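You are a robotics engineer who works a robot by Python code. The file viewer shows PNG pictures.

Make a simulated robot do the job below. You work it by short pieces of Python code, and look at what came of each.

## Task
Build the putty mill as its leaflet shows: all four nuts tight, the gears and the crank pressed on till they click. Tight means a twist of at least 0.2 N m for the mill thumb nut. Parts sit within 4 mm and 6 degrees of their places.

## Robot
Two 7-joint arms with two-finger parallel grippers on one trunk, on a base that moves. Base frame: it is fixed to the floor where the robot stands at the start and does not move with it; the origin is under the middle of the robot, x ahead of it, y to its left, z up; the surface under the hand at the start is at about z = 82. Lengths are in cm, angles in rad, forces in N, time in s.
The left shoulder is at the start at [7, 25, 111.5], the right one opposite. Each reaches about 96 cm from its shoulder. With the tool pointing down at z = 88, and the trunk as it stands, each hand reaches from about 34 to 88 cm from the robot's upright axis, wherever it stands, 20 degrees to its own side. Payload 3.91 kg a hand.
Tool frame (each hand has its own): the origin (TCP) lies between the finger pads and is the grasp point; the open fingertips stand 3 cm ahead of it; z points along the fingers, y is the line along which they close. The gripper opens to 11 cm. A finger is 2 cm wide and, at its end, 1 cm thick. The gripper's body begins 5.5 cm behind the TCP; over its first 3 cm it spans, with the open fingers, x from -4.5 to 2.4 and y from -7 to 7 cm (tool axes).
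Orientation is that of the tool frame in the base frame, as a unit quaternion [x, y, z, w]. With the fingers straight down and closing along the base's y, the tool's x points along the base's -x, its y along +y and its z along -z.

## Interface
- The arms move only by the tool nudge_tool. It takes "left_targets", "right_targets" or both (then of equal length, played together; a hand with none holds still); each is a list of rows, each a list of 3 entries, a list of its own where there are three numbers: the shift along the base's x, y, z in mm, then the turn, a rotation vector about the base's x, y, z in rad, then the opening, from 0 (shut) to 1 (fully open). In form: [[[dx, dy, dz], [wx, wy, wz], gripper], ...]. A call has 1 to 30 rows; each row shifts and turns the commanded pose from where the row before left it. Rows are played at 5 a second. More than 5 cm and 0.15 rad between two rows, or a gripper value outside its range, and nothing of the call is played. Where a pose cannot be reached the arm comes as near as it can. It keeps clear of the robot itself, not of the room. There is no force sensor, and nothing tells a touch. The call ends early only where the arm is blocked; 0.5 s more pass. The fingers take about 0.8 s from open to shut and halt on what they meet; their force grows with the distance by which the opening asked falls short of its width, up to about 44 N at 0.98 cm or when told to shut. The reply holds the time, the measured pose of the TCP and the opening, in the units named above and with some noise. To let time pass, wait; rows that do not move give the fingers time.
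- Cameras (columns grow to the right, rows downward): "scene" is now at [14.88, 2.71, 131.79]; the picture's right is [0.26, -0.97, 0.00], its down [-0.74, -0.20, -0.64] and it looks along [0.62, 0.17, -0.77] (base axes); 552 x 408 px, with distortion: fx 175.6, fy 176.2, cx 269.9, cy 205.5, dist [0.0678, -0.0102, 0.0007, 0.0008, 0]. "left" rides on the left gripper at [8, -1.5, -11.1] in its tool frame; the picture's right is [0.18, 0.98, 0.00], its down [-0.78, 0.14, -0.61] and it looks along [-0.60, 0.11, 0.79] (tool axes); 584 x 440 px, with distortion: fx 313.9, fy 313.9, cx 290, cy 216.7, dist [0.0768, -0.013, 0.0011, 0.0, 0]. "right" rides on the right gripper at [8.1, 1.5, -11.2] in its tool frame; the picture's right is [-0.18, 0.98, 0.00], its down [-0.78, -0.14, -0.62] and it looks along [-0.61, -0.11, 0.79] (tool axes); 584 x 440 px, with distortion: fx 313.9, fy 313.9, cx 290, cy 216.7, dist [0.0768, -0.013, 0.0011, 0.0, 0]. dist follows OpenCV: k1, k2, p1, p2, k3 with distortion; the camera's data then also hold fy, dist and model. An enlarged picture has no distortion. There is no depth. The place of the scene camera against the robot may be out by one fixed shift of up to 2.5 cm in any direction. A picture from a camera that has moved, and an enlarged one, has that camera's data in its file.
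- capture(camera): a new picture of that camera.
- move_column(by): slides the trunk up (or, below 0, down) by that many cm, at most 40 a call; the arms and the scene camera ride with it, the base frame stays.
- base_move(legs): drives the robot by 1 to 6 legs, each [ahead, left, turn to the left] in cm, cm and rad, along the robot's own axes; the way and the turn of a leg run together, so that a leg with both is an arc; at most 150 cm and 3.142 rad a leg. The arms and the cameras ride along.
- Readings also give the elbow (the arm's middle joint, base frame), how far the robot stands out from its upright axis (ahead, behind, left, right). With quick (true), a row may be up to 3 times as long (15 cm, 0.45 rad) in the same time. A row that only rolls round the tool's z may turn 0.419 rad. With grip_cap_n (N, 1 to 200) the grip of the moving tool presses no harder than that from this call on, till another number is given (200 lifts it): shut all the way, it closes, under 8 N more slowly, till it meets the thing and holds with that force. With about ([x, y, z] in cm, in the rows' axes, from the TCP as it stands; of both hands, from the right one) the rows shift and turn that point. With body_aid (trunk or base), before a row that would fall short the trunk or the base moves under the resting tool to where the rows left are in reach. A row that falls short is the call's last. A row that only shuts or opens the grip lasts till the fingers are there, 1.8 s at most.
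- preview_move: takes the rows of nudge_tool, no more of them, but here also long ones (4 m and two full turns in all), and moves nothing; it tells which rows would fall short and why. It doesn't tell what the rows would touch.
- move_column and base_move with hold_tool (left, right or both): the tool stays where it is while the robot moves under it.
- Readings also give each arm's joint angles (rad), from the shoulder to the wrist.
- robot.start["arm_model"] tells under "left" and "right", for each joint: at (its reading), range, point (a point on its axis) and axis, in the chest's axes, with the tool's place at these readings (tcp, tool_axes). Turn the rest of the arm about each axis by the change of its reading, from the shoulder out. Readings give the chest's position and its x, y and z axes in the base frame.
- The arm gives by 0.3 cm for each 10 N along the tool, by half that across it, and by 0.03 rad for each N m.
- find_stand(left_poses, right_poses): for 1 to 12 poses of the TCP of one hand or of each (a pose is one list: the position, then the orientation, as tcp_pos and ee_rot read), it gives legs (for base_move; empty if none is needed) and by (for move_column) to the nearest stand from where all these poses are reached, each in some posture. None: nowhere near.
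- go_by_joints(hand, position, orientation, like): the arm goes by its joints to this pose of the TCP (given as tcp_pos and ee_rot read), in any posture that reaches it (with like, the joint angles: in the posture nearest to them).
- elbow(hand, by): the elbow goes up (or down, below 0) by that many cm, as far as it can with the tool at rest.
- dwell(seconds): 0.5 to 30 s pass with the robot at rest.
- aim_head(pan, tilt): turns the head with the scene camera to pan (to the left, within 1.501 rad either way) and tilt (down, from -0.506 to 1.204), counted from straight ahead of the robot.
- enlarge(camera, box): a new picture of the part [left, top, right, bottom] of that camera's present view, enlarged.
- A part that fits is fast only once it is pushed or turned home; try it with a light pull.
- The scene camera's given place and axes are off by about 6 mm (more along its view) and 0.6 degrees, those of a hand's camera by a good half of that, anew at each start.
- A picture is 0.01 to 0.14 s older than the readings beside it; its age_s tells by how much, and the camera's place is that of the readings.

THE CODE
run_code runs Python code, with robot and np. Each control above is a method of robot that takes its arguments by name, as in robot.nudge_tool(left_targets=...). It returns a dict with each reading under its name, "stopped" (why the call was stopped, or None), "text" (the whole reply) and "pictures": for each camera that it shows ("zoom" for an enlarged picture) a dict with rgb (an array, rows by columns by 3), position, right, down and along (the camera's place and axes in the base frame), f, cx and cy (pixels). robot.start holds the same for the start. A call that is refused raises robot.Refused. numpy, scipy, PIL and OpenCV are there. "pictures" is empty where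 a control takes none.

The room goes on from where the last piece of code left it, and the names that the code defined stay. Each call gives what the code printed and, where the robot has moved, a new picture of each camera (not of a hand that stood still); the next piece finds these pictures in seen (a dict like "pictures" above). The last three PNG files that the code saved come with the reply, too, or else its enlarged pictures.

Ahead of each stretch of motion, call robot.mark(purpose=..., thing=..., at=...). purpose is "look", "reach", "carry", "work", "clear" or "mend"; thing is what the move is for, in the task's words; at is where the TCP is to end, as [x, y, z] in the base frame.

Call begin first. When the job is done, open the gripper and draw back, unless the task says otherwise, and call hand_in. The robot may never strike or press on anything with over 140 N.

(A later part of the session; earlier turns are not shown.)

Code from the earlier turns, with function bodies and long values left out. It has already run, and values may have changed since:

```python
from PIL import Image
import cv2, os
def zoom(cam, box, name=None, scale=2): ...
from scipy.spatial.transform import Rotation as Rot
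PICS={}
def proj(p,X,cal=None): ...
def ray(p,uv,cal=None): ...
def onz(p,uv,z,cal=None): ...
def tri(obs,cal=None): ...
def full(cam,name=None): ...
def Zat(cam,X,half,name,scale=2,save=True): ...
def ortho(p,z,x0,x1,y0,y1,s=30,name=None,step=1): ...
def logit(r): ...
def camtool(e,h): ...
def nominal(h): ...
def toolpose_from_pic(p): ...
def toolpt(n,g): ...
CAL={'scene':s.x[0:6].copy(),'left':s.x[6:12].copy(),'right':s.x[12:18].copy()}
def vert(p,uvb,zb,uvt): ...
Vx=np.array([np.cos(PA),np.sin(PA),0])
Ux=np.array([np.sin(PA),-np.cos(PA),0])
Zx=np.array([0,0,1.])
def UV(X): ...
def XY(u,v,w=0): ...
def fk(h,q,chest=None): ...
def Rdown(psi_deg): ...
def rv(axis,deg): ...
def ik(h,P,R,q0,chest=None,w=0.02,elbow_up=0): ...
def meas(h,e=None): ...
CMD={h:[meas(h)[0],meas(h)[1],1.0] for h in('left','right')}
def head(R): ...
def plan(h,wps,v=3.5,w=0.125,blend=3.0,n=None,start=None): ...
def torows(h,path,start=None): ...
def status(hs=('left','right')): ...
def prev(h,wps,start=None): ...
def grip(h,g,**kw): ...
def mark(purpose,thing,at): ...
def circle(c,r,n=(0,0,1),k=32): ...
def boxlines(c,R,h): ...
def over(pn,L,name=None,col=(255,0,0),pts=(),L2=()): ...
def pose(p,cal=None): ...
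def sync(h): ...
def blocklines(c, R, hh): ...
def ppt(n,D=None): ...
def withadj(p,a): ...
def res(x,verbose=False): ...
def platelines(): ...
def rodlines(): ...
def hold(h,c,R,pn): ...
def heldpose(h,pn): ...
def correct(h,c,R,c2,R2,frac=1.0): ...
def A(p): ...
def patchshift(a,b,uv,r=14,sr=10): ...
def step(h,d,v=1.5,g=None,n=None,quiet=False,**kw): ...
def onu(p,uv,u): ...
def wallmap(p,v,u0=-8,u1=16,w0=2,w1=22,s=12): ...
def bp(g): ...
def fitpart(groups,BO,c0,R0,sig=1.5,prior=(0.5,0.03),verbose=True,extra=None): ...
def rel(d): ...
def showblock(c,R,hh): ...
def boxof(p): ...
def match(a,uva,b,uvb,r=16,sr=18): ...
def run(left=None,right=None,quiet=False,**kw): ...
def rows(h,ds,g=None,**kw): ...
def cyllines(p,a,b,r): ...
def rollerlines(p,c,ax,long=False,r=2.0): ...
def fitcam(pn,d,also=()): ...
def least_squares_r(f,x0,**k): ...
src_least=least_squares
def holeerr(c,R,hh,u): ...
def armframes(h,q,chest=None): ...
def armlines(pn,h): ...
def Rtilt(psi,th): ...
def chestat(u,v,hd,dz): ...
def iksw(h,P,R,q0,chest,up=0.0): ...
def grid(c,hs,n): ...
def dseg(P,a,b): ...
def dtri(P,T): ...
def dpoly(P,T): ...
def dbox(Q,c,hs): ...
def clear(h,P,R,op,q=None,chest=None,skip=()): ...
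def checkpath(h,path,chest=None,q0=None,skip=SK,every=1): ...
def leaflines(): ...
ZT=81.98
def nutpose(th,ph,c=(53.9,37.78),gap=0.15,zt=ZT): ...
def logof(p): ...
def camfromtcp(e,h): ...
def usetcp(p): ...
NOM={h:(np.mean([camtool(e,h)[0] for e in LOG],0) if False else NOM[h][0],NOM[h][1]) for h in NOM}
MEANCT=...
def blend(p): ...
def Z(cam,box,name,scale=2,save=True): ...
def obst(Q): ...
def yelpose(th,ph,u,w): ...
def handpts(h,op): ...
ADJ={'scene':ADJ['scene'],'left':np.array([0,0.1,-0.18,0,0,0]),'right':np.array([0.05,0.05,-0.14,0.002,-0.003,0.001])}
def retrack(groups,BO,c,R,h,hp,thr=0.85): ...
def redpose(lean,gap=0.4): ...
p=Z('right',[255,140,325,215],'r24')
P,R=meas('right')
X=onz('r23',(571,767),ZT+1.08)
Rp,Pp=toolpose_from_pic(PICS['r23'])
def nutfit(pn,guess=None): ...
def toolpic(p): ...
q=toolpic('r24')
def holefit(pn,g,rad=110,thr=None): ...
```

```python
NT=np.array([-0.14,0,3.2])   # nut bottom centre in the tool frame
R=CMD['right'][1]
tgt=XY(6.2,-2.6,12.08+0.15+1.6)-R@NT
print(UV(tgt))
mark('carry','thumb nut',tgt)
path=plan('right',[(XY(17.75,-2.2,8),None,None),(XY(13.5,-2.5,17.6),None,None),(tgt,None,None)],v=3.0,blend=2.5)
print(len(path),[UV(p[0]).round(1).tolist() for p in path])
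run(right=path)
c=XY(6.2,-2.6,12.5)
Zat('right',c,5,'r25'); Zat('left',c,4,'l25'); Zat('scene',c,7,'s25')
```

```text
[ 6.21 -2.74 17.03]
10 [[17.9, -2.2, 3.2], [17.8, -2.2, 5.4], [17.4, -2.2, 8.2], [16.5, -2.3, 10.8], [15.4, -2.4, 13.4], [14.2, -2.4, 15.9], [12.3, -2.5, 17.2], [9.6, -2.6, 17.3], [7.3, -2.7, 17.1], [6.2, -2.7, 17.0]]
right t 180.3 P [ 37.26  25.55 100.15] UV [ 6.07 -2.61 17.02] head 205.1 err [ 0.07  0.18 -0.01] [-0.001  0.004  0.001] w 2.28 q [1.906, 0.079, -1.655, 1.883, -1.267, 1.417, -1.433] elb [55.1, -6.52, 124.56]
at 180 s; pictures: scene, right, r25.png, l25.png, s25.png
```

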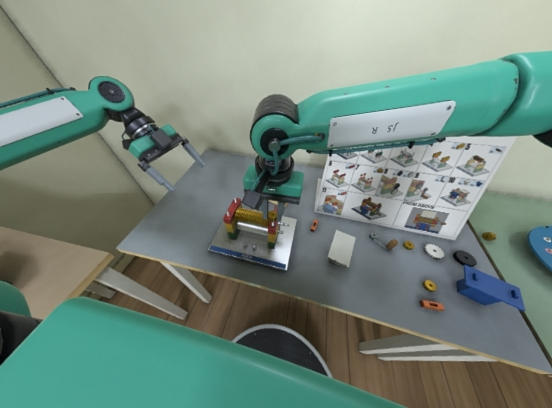

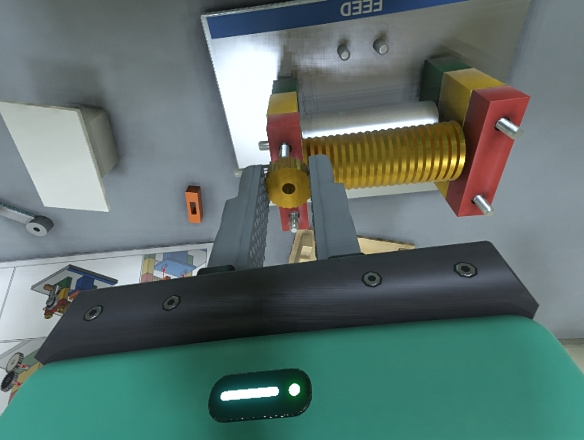

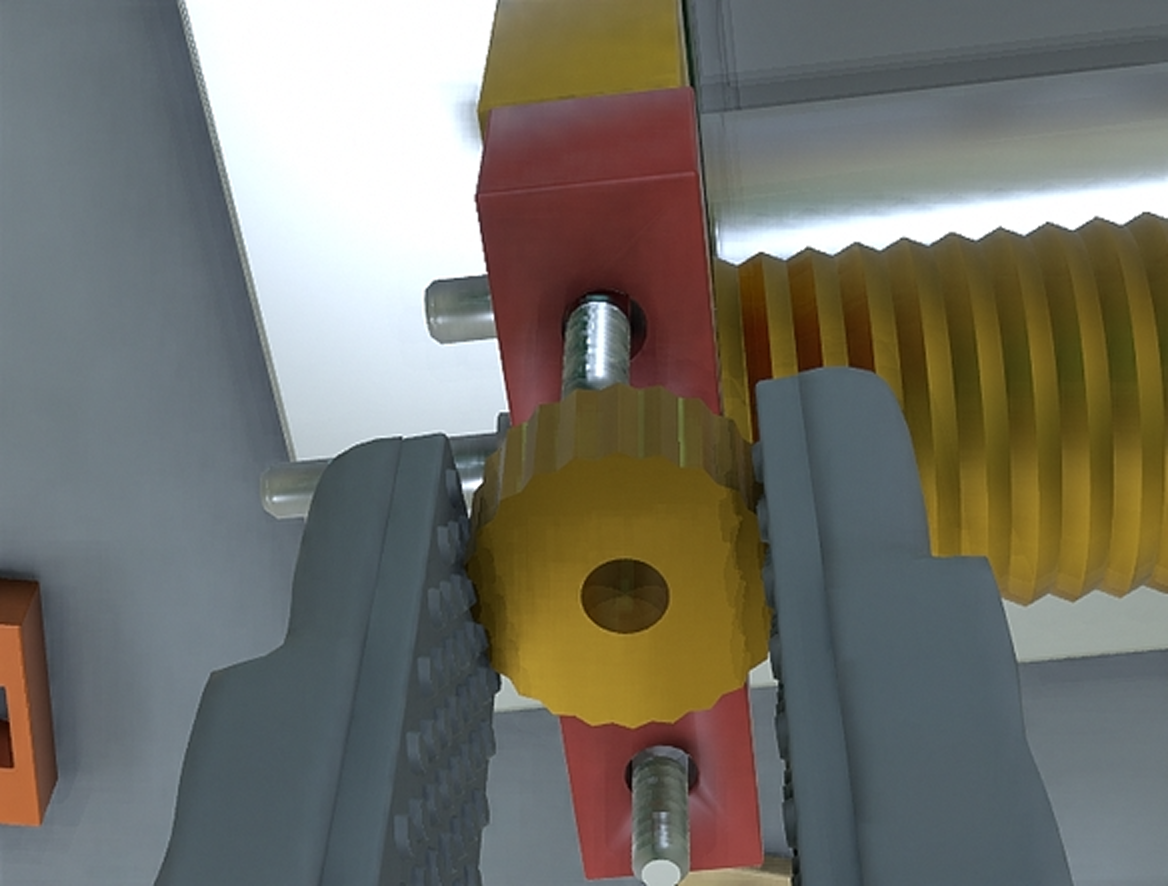

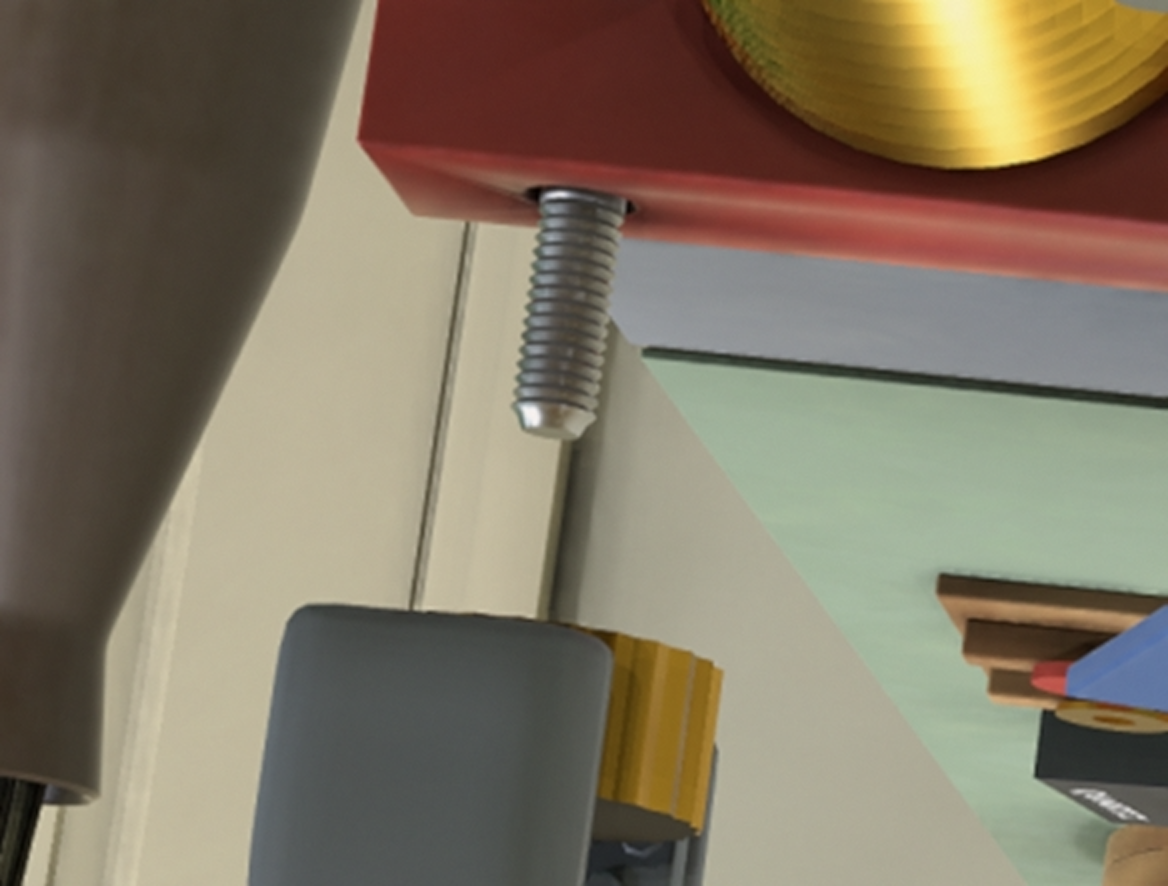

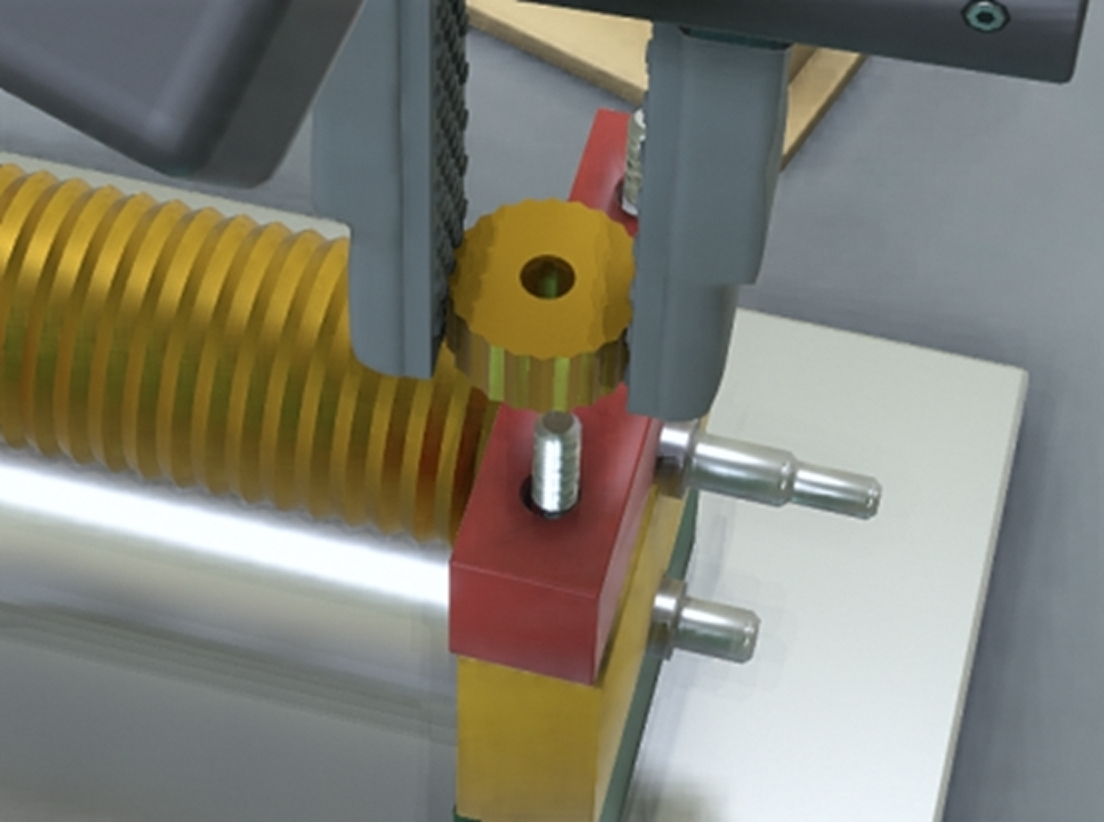

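```python
def nutoff(tip,obs,x0=(0,0,2.5)):
    """offset (U,V,w) of the nut's top centre from the rod tip. obs: (pic, tip_px or ('axis',px), [(kind,px)])"""
    T=XY(*tip)
    def f(d):
        C=T+d[0]*Ux+d[1]*Vx+d[2]*Zx; r=[]
        for pn,tp,items in obs:
            p=PICS[pn]; s=p['f']/np.linalg.norm(T-pose(p)[1])
            a,b=proj(p,T),proj(p,T-Zx); ax=(a-b)/np.linalg.norm(a-b); nn=np.array([-ax[1],ax[0]])
            if tp[0]=='axis': sh=nn*((np.array(tp[1])-a)@nn); lat=True
            else: sh=np.array(tp)-a; lat=False
            for kind,uv in items:
                uv=np.array(uv,float)
                if kind=='hole':
                    e=(proj(p,C)+sh-uv)/s; r+=[e@nn] if lat else list(e)
                elif kind in('edge_bot','edge_top'):
                    c=C-(1.08*Zx if kind=='edge_bot' else 0); q=proj(p,circle(c,1.235,k=180))+sh
                    a2,b2=proj(p,c),proj(p,c-Zx); ax2=(a2-b2)/np.linalg.norm(a2-b2); n2=np.array([-ax2[1],ax2[0]])
                    sg=np.sign((uv-(a2+sh))@n2); k=np.argmax(sg*(q@n2)); e=(q[k]-uv)/s; r+=[e@n2,0.5*(e@ax2)]
        return np.array(r)
    s=src_least(f,np.array(x0,float)); return s.x,s.fun.round(3)
print(nutoff((6.2,-2.6,12.08),[('s25',(557,423),[('hole',(547,276))]),('r25',('axis',(596,385)),[('hole',(625,596))]),('l25',(555,432),[('edge_bot',(723,671)),('edge_top',(702,833))])]))
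print(onz(toolpic('r25'),(625,596),2.12))
print(UV(tri([('s25',(557,423)),('l25',(555,432))])[0]))
```

```text
(array([-0.2585,  0.1866,  2.6834]), array([-0.017,  0.038, -0.001, -0.021,  0.033, -0.015,  0.016]))
[-0.0621  0.0752  2.12  ]
[ 6.27 -2.8  12.49]
at 180 s; pictures: none, as the robot has not moved
```

```python
d=0.26*Ux-0.19*Vx-1.35*Zx
mark('carry','thumb nut',CMD['right'][0]+d)
step('right',d,v=1.0)
Zat('right',c,5,'r26'); Zat('left',c,4,'l26'); Zat('scene',c,7,'s26')
```

```text
right t 181.1 P [37.12 25.31 98.69] UV [ 6.24 -2.82 15.56] head 205.1 err [ 0.01  0.25 -0.12] [-0.002  0.002  0.001] w 2.28 q [1.888, 0.079, -1.674, 1.897, -1.292, 1.4, -1.421] elb [55.49, -6.46, 123.74]
at 181 s; pictures: scene, right, r26.png, l26.png, s26.png
```

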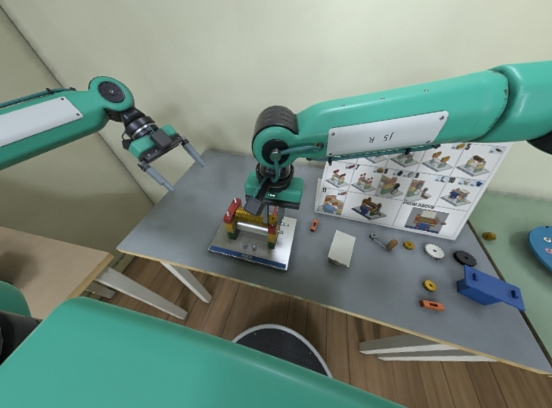

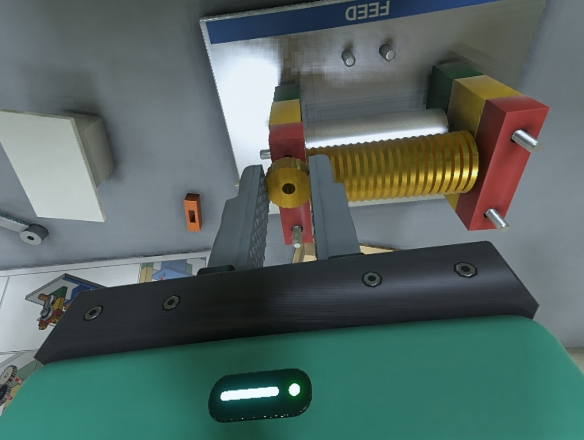

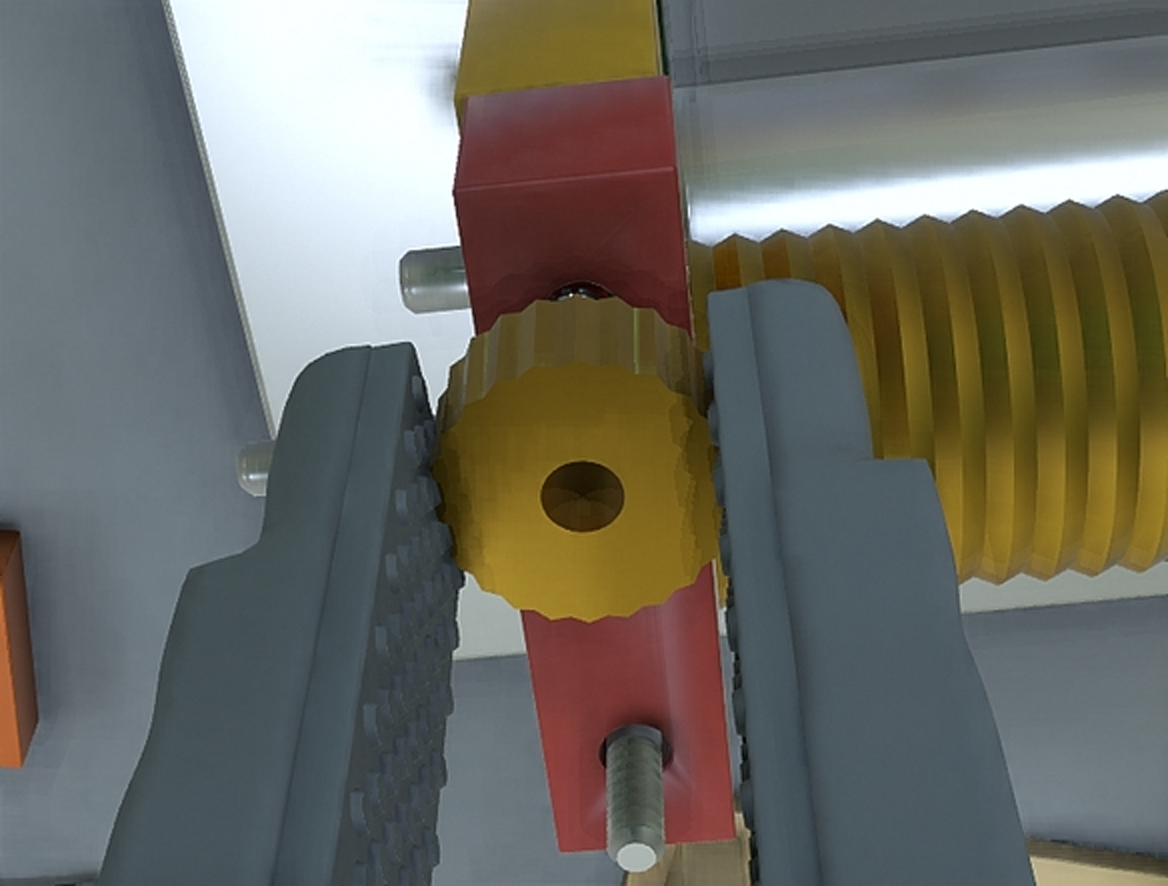

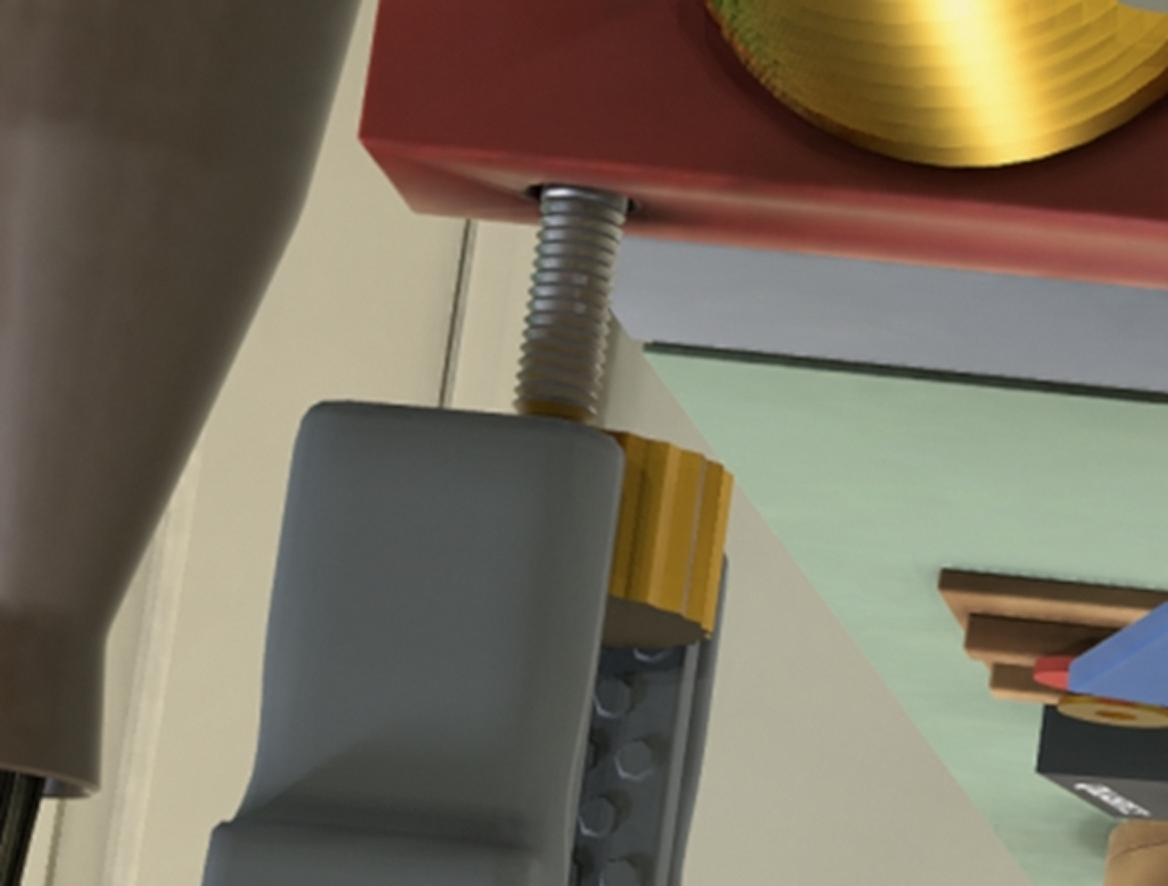

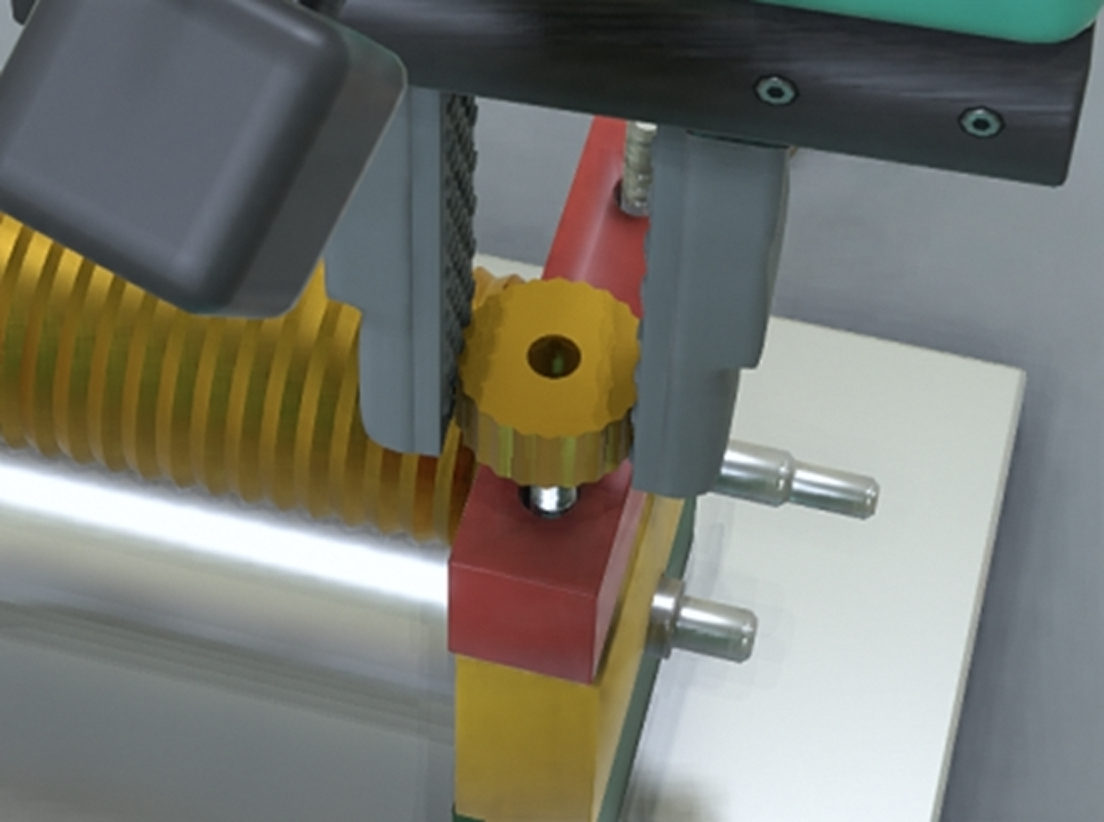

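```python
print(patchshift('s25','s26',(520,620),60),patchshift('l25','l26',(580,230),60))
print(nutoff((6.2,-2.6,12.08),[('s26',(555,423),[('hole',(554,356))]),('l26',(556,429.5),[('edge_bot',(733,477)),('edge_top',(711,636))])]))
```

```text
Traceback (most recent call last):
  File "code100", line 2, in <module>
    print(patchshift('s25','s26',(520,620),60),patchshift('l25','l26',(580,230),60))
          ~~~~~~~~~~^^^^^^^^^^^^^^^^^^^^^^^^^^
  File "code25", line 4, in patchshift
    ga=cv2.cvtColor(a['rgb'],cv2.COLOR_RGB2GRAY).astype(np.float32); gb=cv2.cvtColor(b['rgb'],cv2.COLOR_RGB2GRAY).astype(np.float32)
                    ~^^^^^^^
TypeError: string indices must be integers, not 'str'
at 181 s; pictures: none, as the robot has not moved
```

```python
def ps(a,b,uv,r=60): return patchshift(PICS[a],PICS[b],uv,r)
print(ps('s25','s26',(520,620)),ps('l25','l26',(580,230)))
print(nutoff((6.2,-2.6,12.08),[('s26',(555,423),[('hole',(554,356))]),('l26',(556,429.5),[('edge_bot',(733,477)),('edge_top',(711,636))])]))
```

```text
(array([0.7 , 0.14], dtype=float32), 0.98) (array([ 1.26, -2.15], dtype=float32), 0.99)
(array([-0.0725,  0.0321,  1.3178]), array([-0.017,  0.034, -0.015,  0.029, -0.018,  0.013]))
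at 181 s; pictures: none, as the robot has not moved
```

```python
d1=0.09*Ux-0.03*Vx-0.1*Zx
mark('carry','thumb nut',CMD['right'][0]+d1-0.45*Zx)
rows('right',[d1,-0.15*Zx,-0.15*Zx,-0.15*Zx])
Zat('left',c,4,'l27'); Zat('scene',c,7,'s27')
```

```text
right t 182.5 P [37.21 25.24 98.35] UV [ 6.34 -2.77 15.22] head 205.1 err [0.1  0.28 0.09] [-0.001  0.004  0.001] w 2.28 q [1.881, 0.08, -1.681, 1.902, -1.3, 1.395, -1.419] elb [55.75, -6.66, 123.61]
at 182 s; pictures: scene, right, l27.png, s27.png
```

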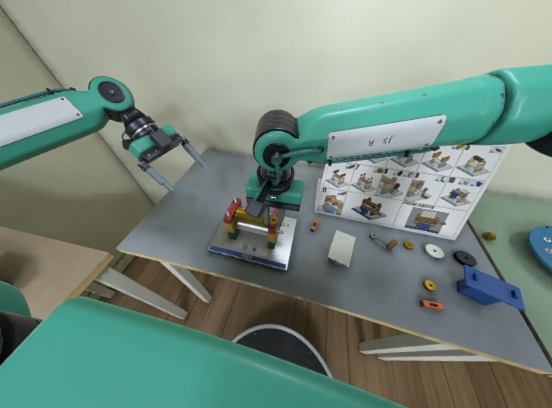

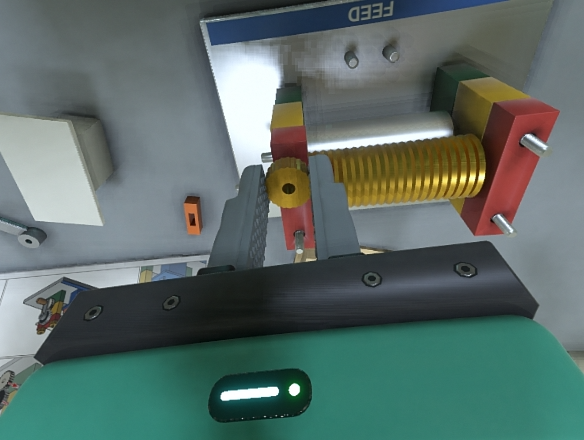

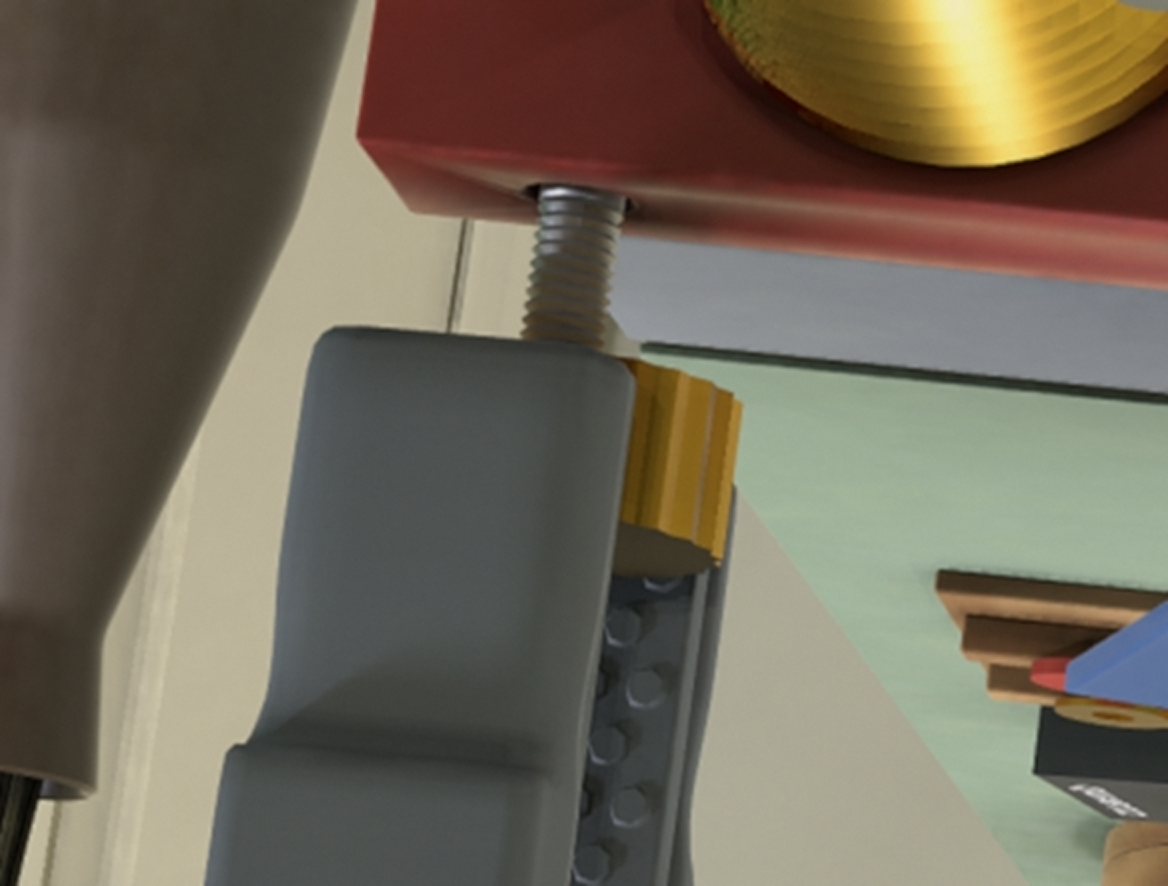

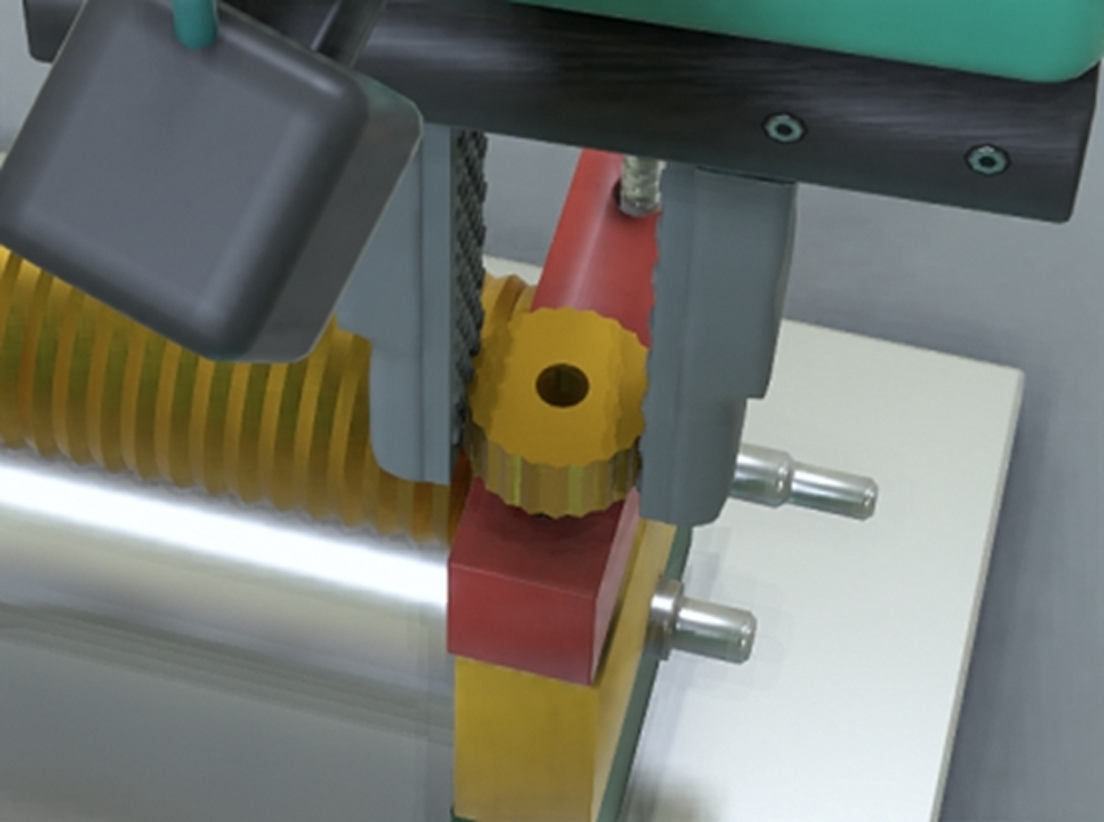

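```python
print(nutoff((6.2,-2.6,12.08),[('s27',(554,423),[('hole',(562,385))]),('l27',(554.5,429.5),[('edge_bot',(742,404)),('edge_top',(721,565))])]))
mark('carry','thumb nut',CMD['right'][0]-0.25*Zx)
rows('right',[-0.125*Zx,-0.125*Zx])
Zat('left',c,4,'l28'); Zat('scene',c,7,'s28',save=False)
print(patchshift(PICS['l27'],PICS['l28'],(700,470),70,60),patchshift(PICS['l27'],PICS['l28'],(320,350),50,60),ps('l27','l28',(420,150)))
print(holefit('s27',(562,385),40),holefit('s28',(562,390),40))
```

```text
(array([0.0642, 0.0136, 0.7801]), array([-0.015,  0.03 , -0.017,  0.031, -0.012,  0.006]))
right t 183.1 P [37.15 25.17 98.13] UV [ 6.38 -2.85 15.  ] head 205.1 err [0.04 0.21 0.12] [-0.001  0.004  0.001] w 2.28 q [1.876, 0.08, -1.684, 1.904, -1.306, 1.391, -1.417] elb [55.85, -6.68, 123.35]
(array([  6.65, -36.79], dtype=float32), 0.99) (array([  6.58, -40.39], dtype=float32), 1.0) (array([0.64, 0.28], dtype=float32), 1.0)
(((562.0408935546875, 385.2026062011719), (43.31481170654297, 53.059181213378906), 93.12124633789062), np.float64(1.0)) (((562.8440551757812, 397.4098815917969), (43.14968490600586, 52.94504165649414), 93.92386627197266), np.float64(0.9861111111111112))
at 183 s; pictures: scene, l28.png
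```

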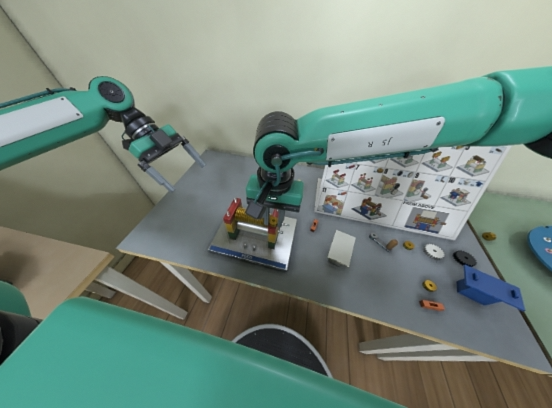

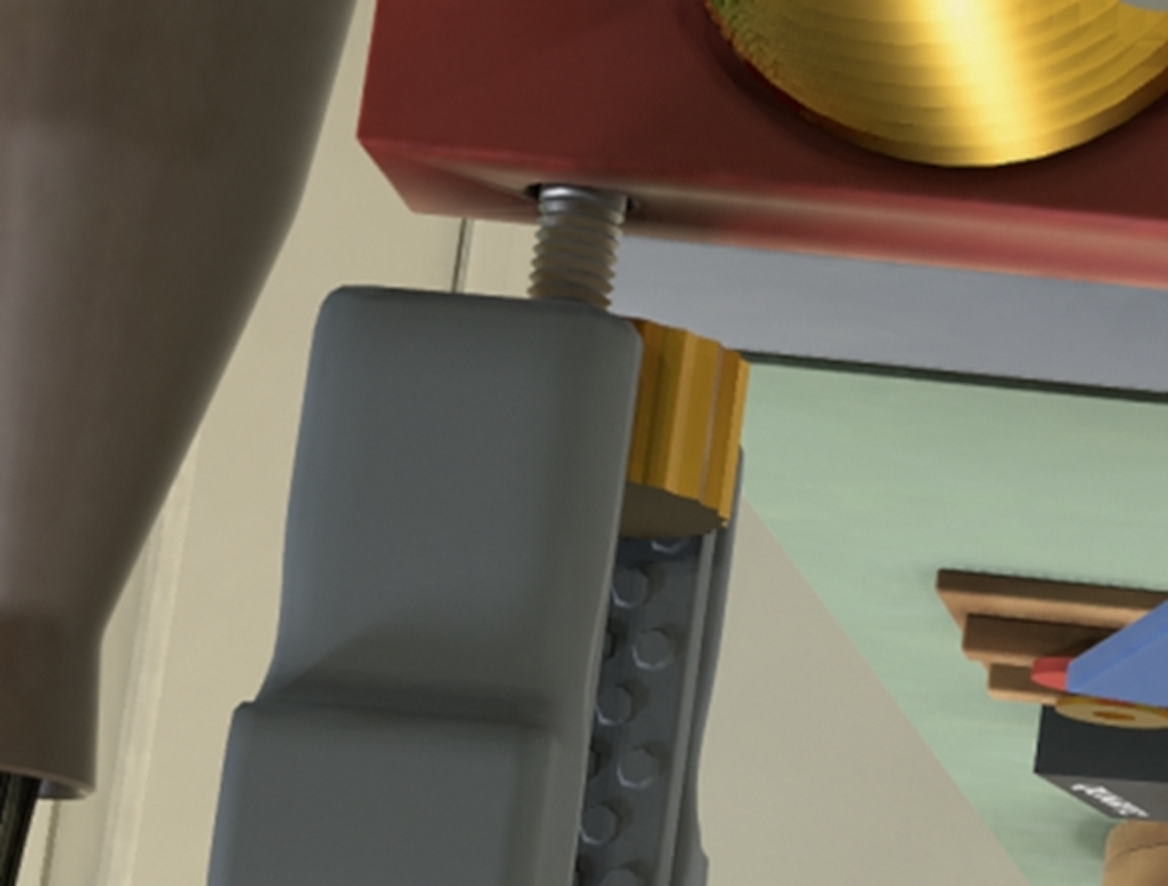

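```python
mark('carry','thumb nut',CMD['right'][0]-0.35*Zx)
rows('right',[-0.12*Zx-0.05*Ux,-0.12*Zx-0.02*Vx,-0.11*Zx])
Zat('left',c,4,'l29'); Zat('scene',c,7,'s29',save=False)
print(patchshift(PICS['l28'],PICS['l29'],(707,433),70,70),patchshift(PICS['l28'],PICS['l29'],(330,320),50,70),ps('l28','l29',(420,150)))
print(holefit('s29',(562,407),40))
```

```text
right t 183.8 P [37.1  25.21 97.58] UV [ 6.32 -2.88 14.45] head 205.1 err [ 0.02  0.21 -0.08] [-0.     0.002  0.001] w 2.28 q [1.873, 0.079, -1.689, 1.906, -1.312, 1.386, -1.414] elb [55.67, -6.4, 123.28]
(array([ -1.31, -49.65], dtype=float32), 0.92) (array([  1.88, -52.14], dtype=float32), 0.96) (array([-1.22,  1.42], dtype=float32), 1.0)
(((560.6775512695312, 416.2088928222656), (43.6790771484375, 52.67253494262695), 91.5374755859375), np.float64(0.9861111111111112))
at 184 s; pictures: scene, right, l29.png
```

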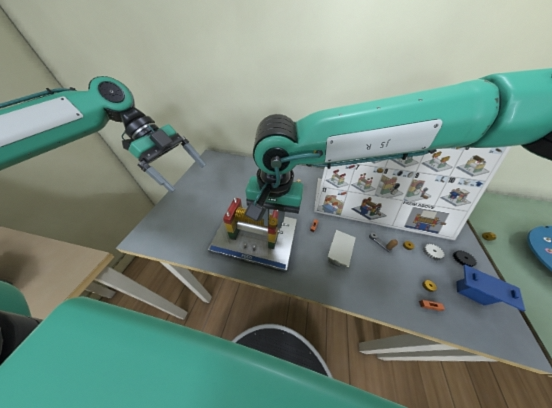

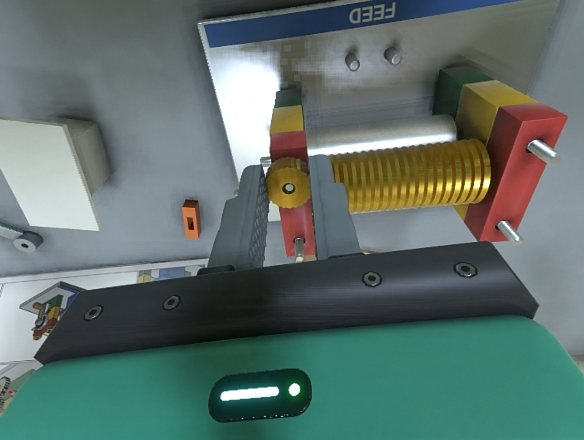

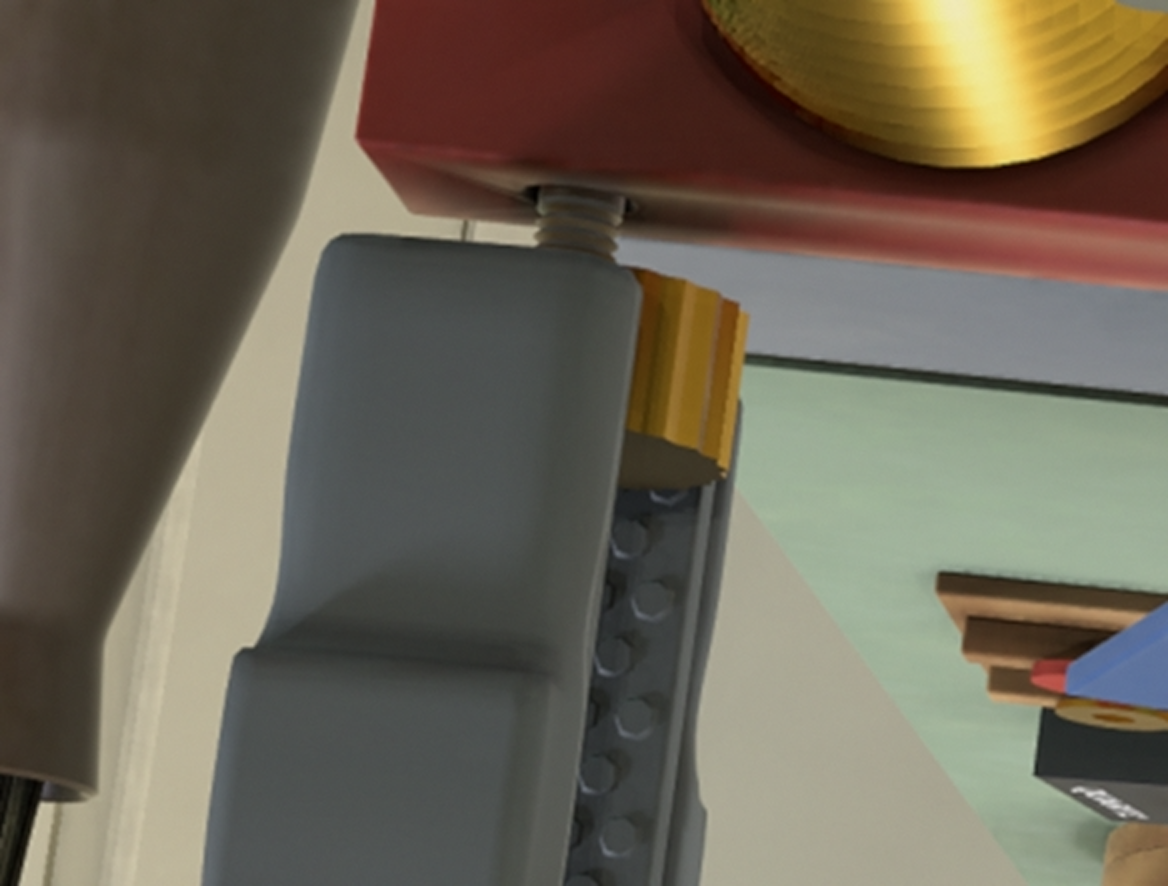

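```python
Z('right',[255,140,325,215],'r29')
print(holefit('r29',(568,573)))
```

```text
(((567.0907592773438, 573.3936767578125), (132.87745666503906, 156.8246307373047), 90.69639587402344), np.float64(1.0))
at 184 s; pictures: r29.png
```

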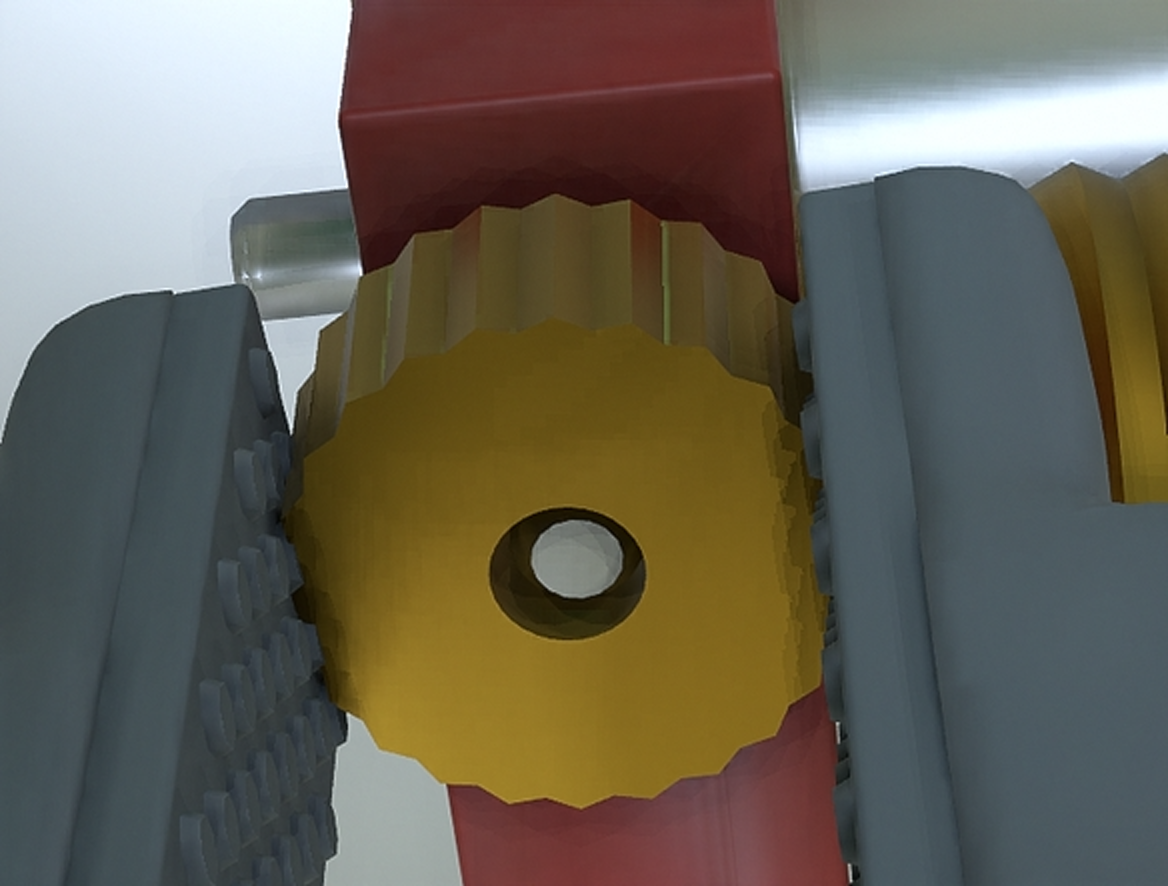

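```python
mark('carry','thumb nut',CMD['right'][0]-0.35*Zx)
rows('right',[-0.12*Zx-0.03*Ux,-0.12*Zx,-0.11*Zx])
Zat('left',c,4,'l30'); Zat('scene',c,7,'s30',save=False); Z('right',[255,140,325,215],'r30')
print(patchshift(PICS['l29'],PICS['l30'],(707,385),70,70),patchshift(PICS['l29'],PICS['l30'],(250,660),50,70),ps('l29','l30',(420,100)))
print(holefit('s30',(562,425),40),holefit('r30',(568,573)))
```

```text
right t 184.6 P [37.21 25.17 97.37] UV [ 6.4  -2.79 14.24] head 205.1 err [0.15 0.14 0.06] [-0.     0.002  0.001] w 2.28 q [1.869, 0.077, -1.693, 1.906, -1.318, 1.384, -1.412] elb [55.77, -6.25, 123.15]
(array([ 1.91, -3.06], dtype=float32), 0.89) (array([  5.82, -38.32], dtype=float32), 1.0) (array([ 1.64, -0.86], dtype=float32), 0.99)
(((556.6786499023438, 427.11444091796875), (44.97966384887695, 52.28486251831055), 92.34362030029297), np.float64(0.8611111111111112)) (((567.0308837890625, 570.5368041992188), (133.17111206054688, 156.8004150390625), 90.82637023925781), np.float64(0.9305555555555556))
at 185 s; pictures: scene, l30.png, r30.png
```

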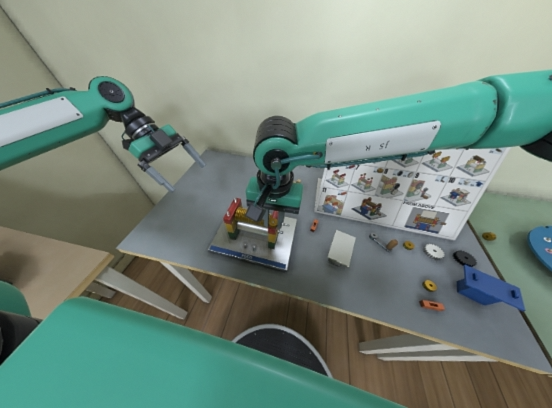

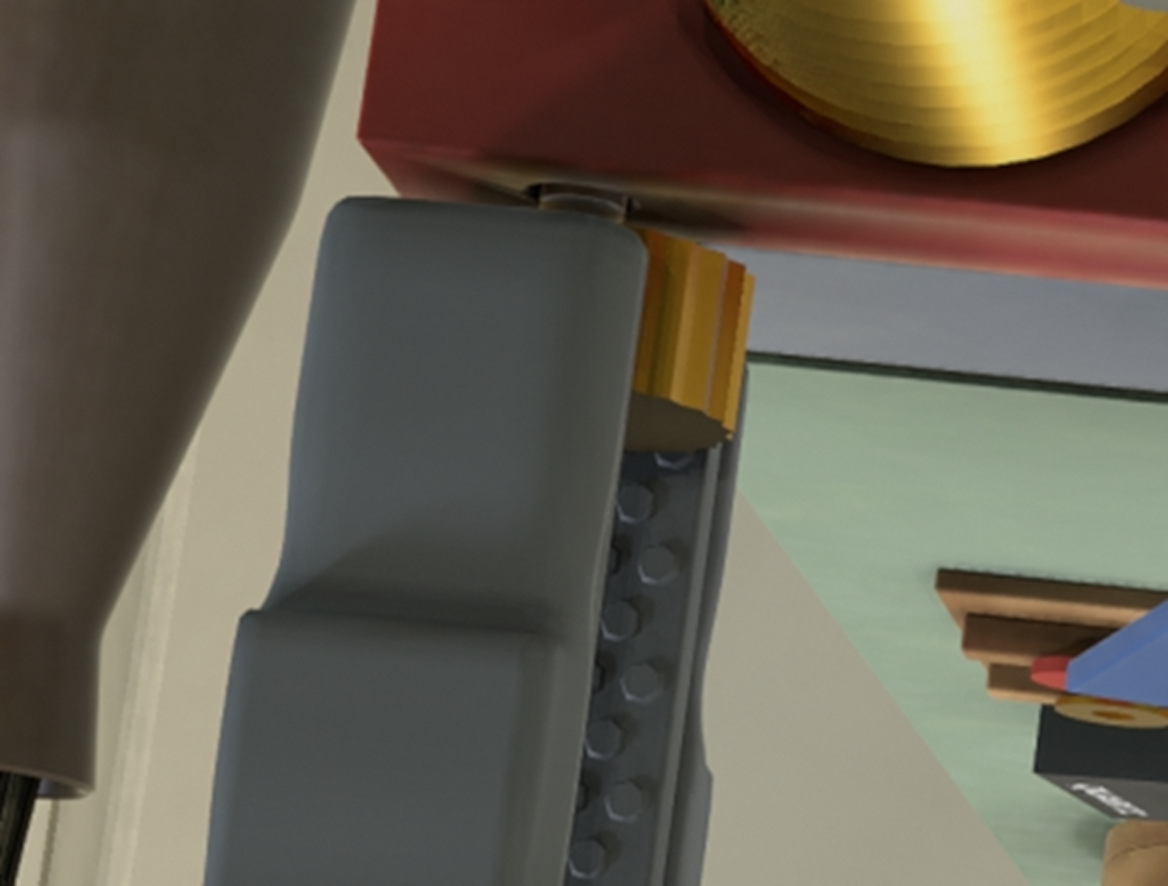

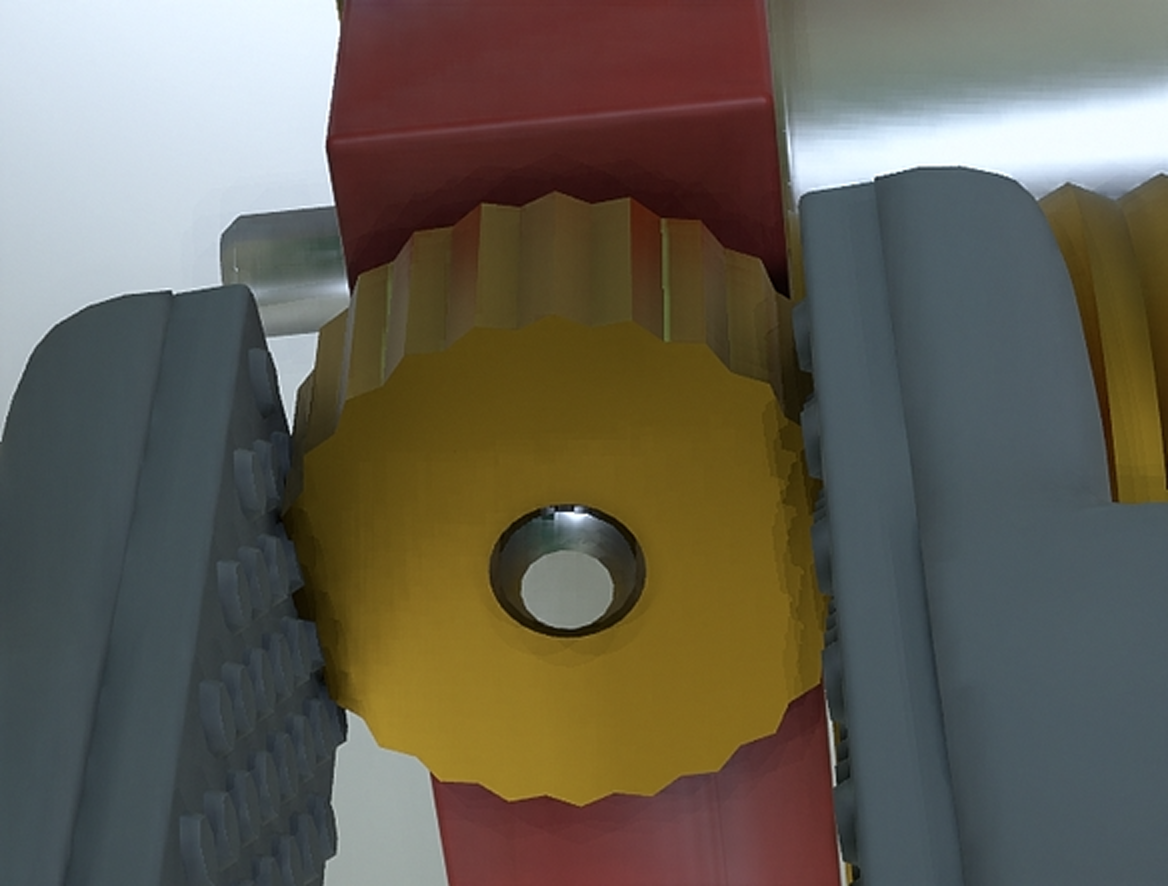

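```python
def rollpath(h,ang,piv=(0,0,0),feed=0.0,g=None,stepmax=0.40,start=None,shift=(0,0,0)):
    """turn by ang (rad, + = clockwise from above) about the vertical through the tool point piv"""
    P,R,g0=start or CMD[h]; c=P+R@np.array(piv,float)
    n=int(np.ceil(abs(ang)/stepmax))+1
    while True:
        vel=np.minimum(1,np.minimum((np.arange(n)+1)/2,(n-np.arange(n))/2)); s=np.cumsum(vel)/vel.sum()
        if abs(ang)*vel.max()/vel.sum()<=stepmax: break
        n+=1
    out=[]
    for f in s:
        Rr=Rot.from_rotvec(R[:,2]*ang*f).as_matrix()@R; out.append((c-Rr@np.array(piv,float)-feed*f*Zx+f*np.array(shift,float),Rr,g0 if g is None else g))
    return out
path=rollpath('right',4.2,piv=(-0.13,0,0),feed=0.06)
mark('work','thumb nut',path[-1][0])
try:
    run(right=path)
except robot.Refused as e: print('refused',e)
Zat('left',c,4,'l31'); Zat('scene',c,7,'s31'); Z('right',[255,140,325,215],'r31')
```

```text
right t 187.5 P [37.36 25.27 97.42] UV [ 6.36 -2.62 14.29] head 323.6 err [0.07 0.26 0.17] [ 0.002 -0.001 -0.013] w 2.26 q [2.405, -0.124, -2.155, 1.906, -0.756, 0.841, 2.452] elb [42.91, -3.37, 140.41]
at 187 s; pictures: scene, right, l31.png, s31.png, r31.png
```

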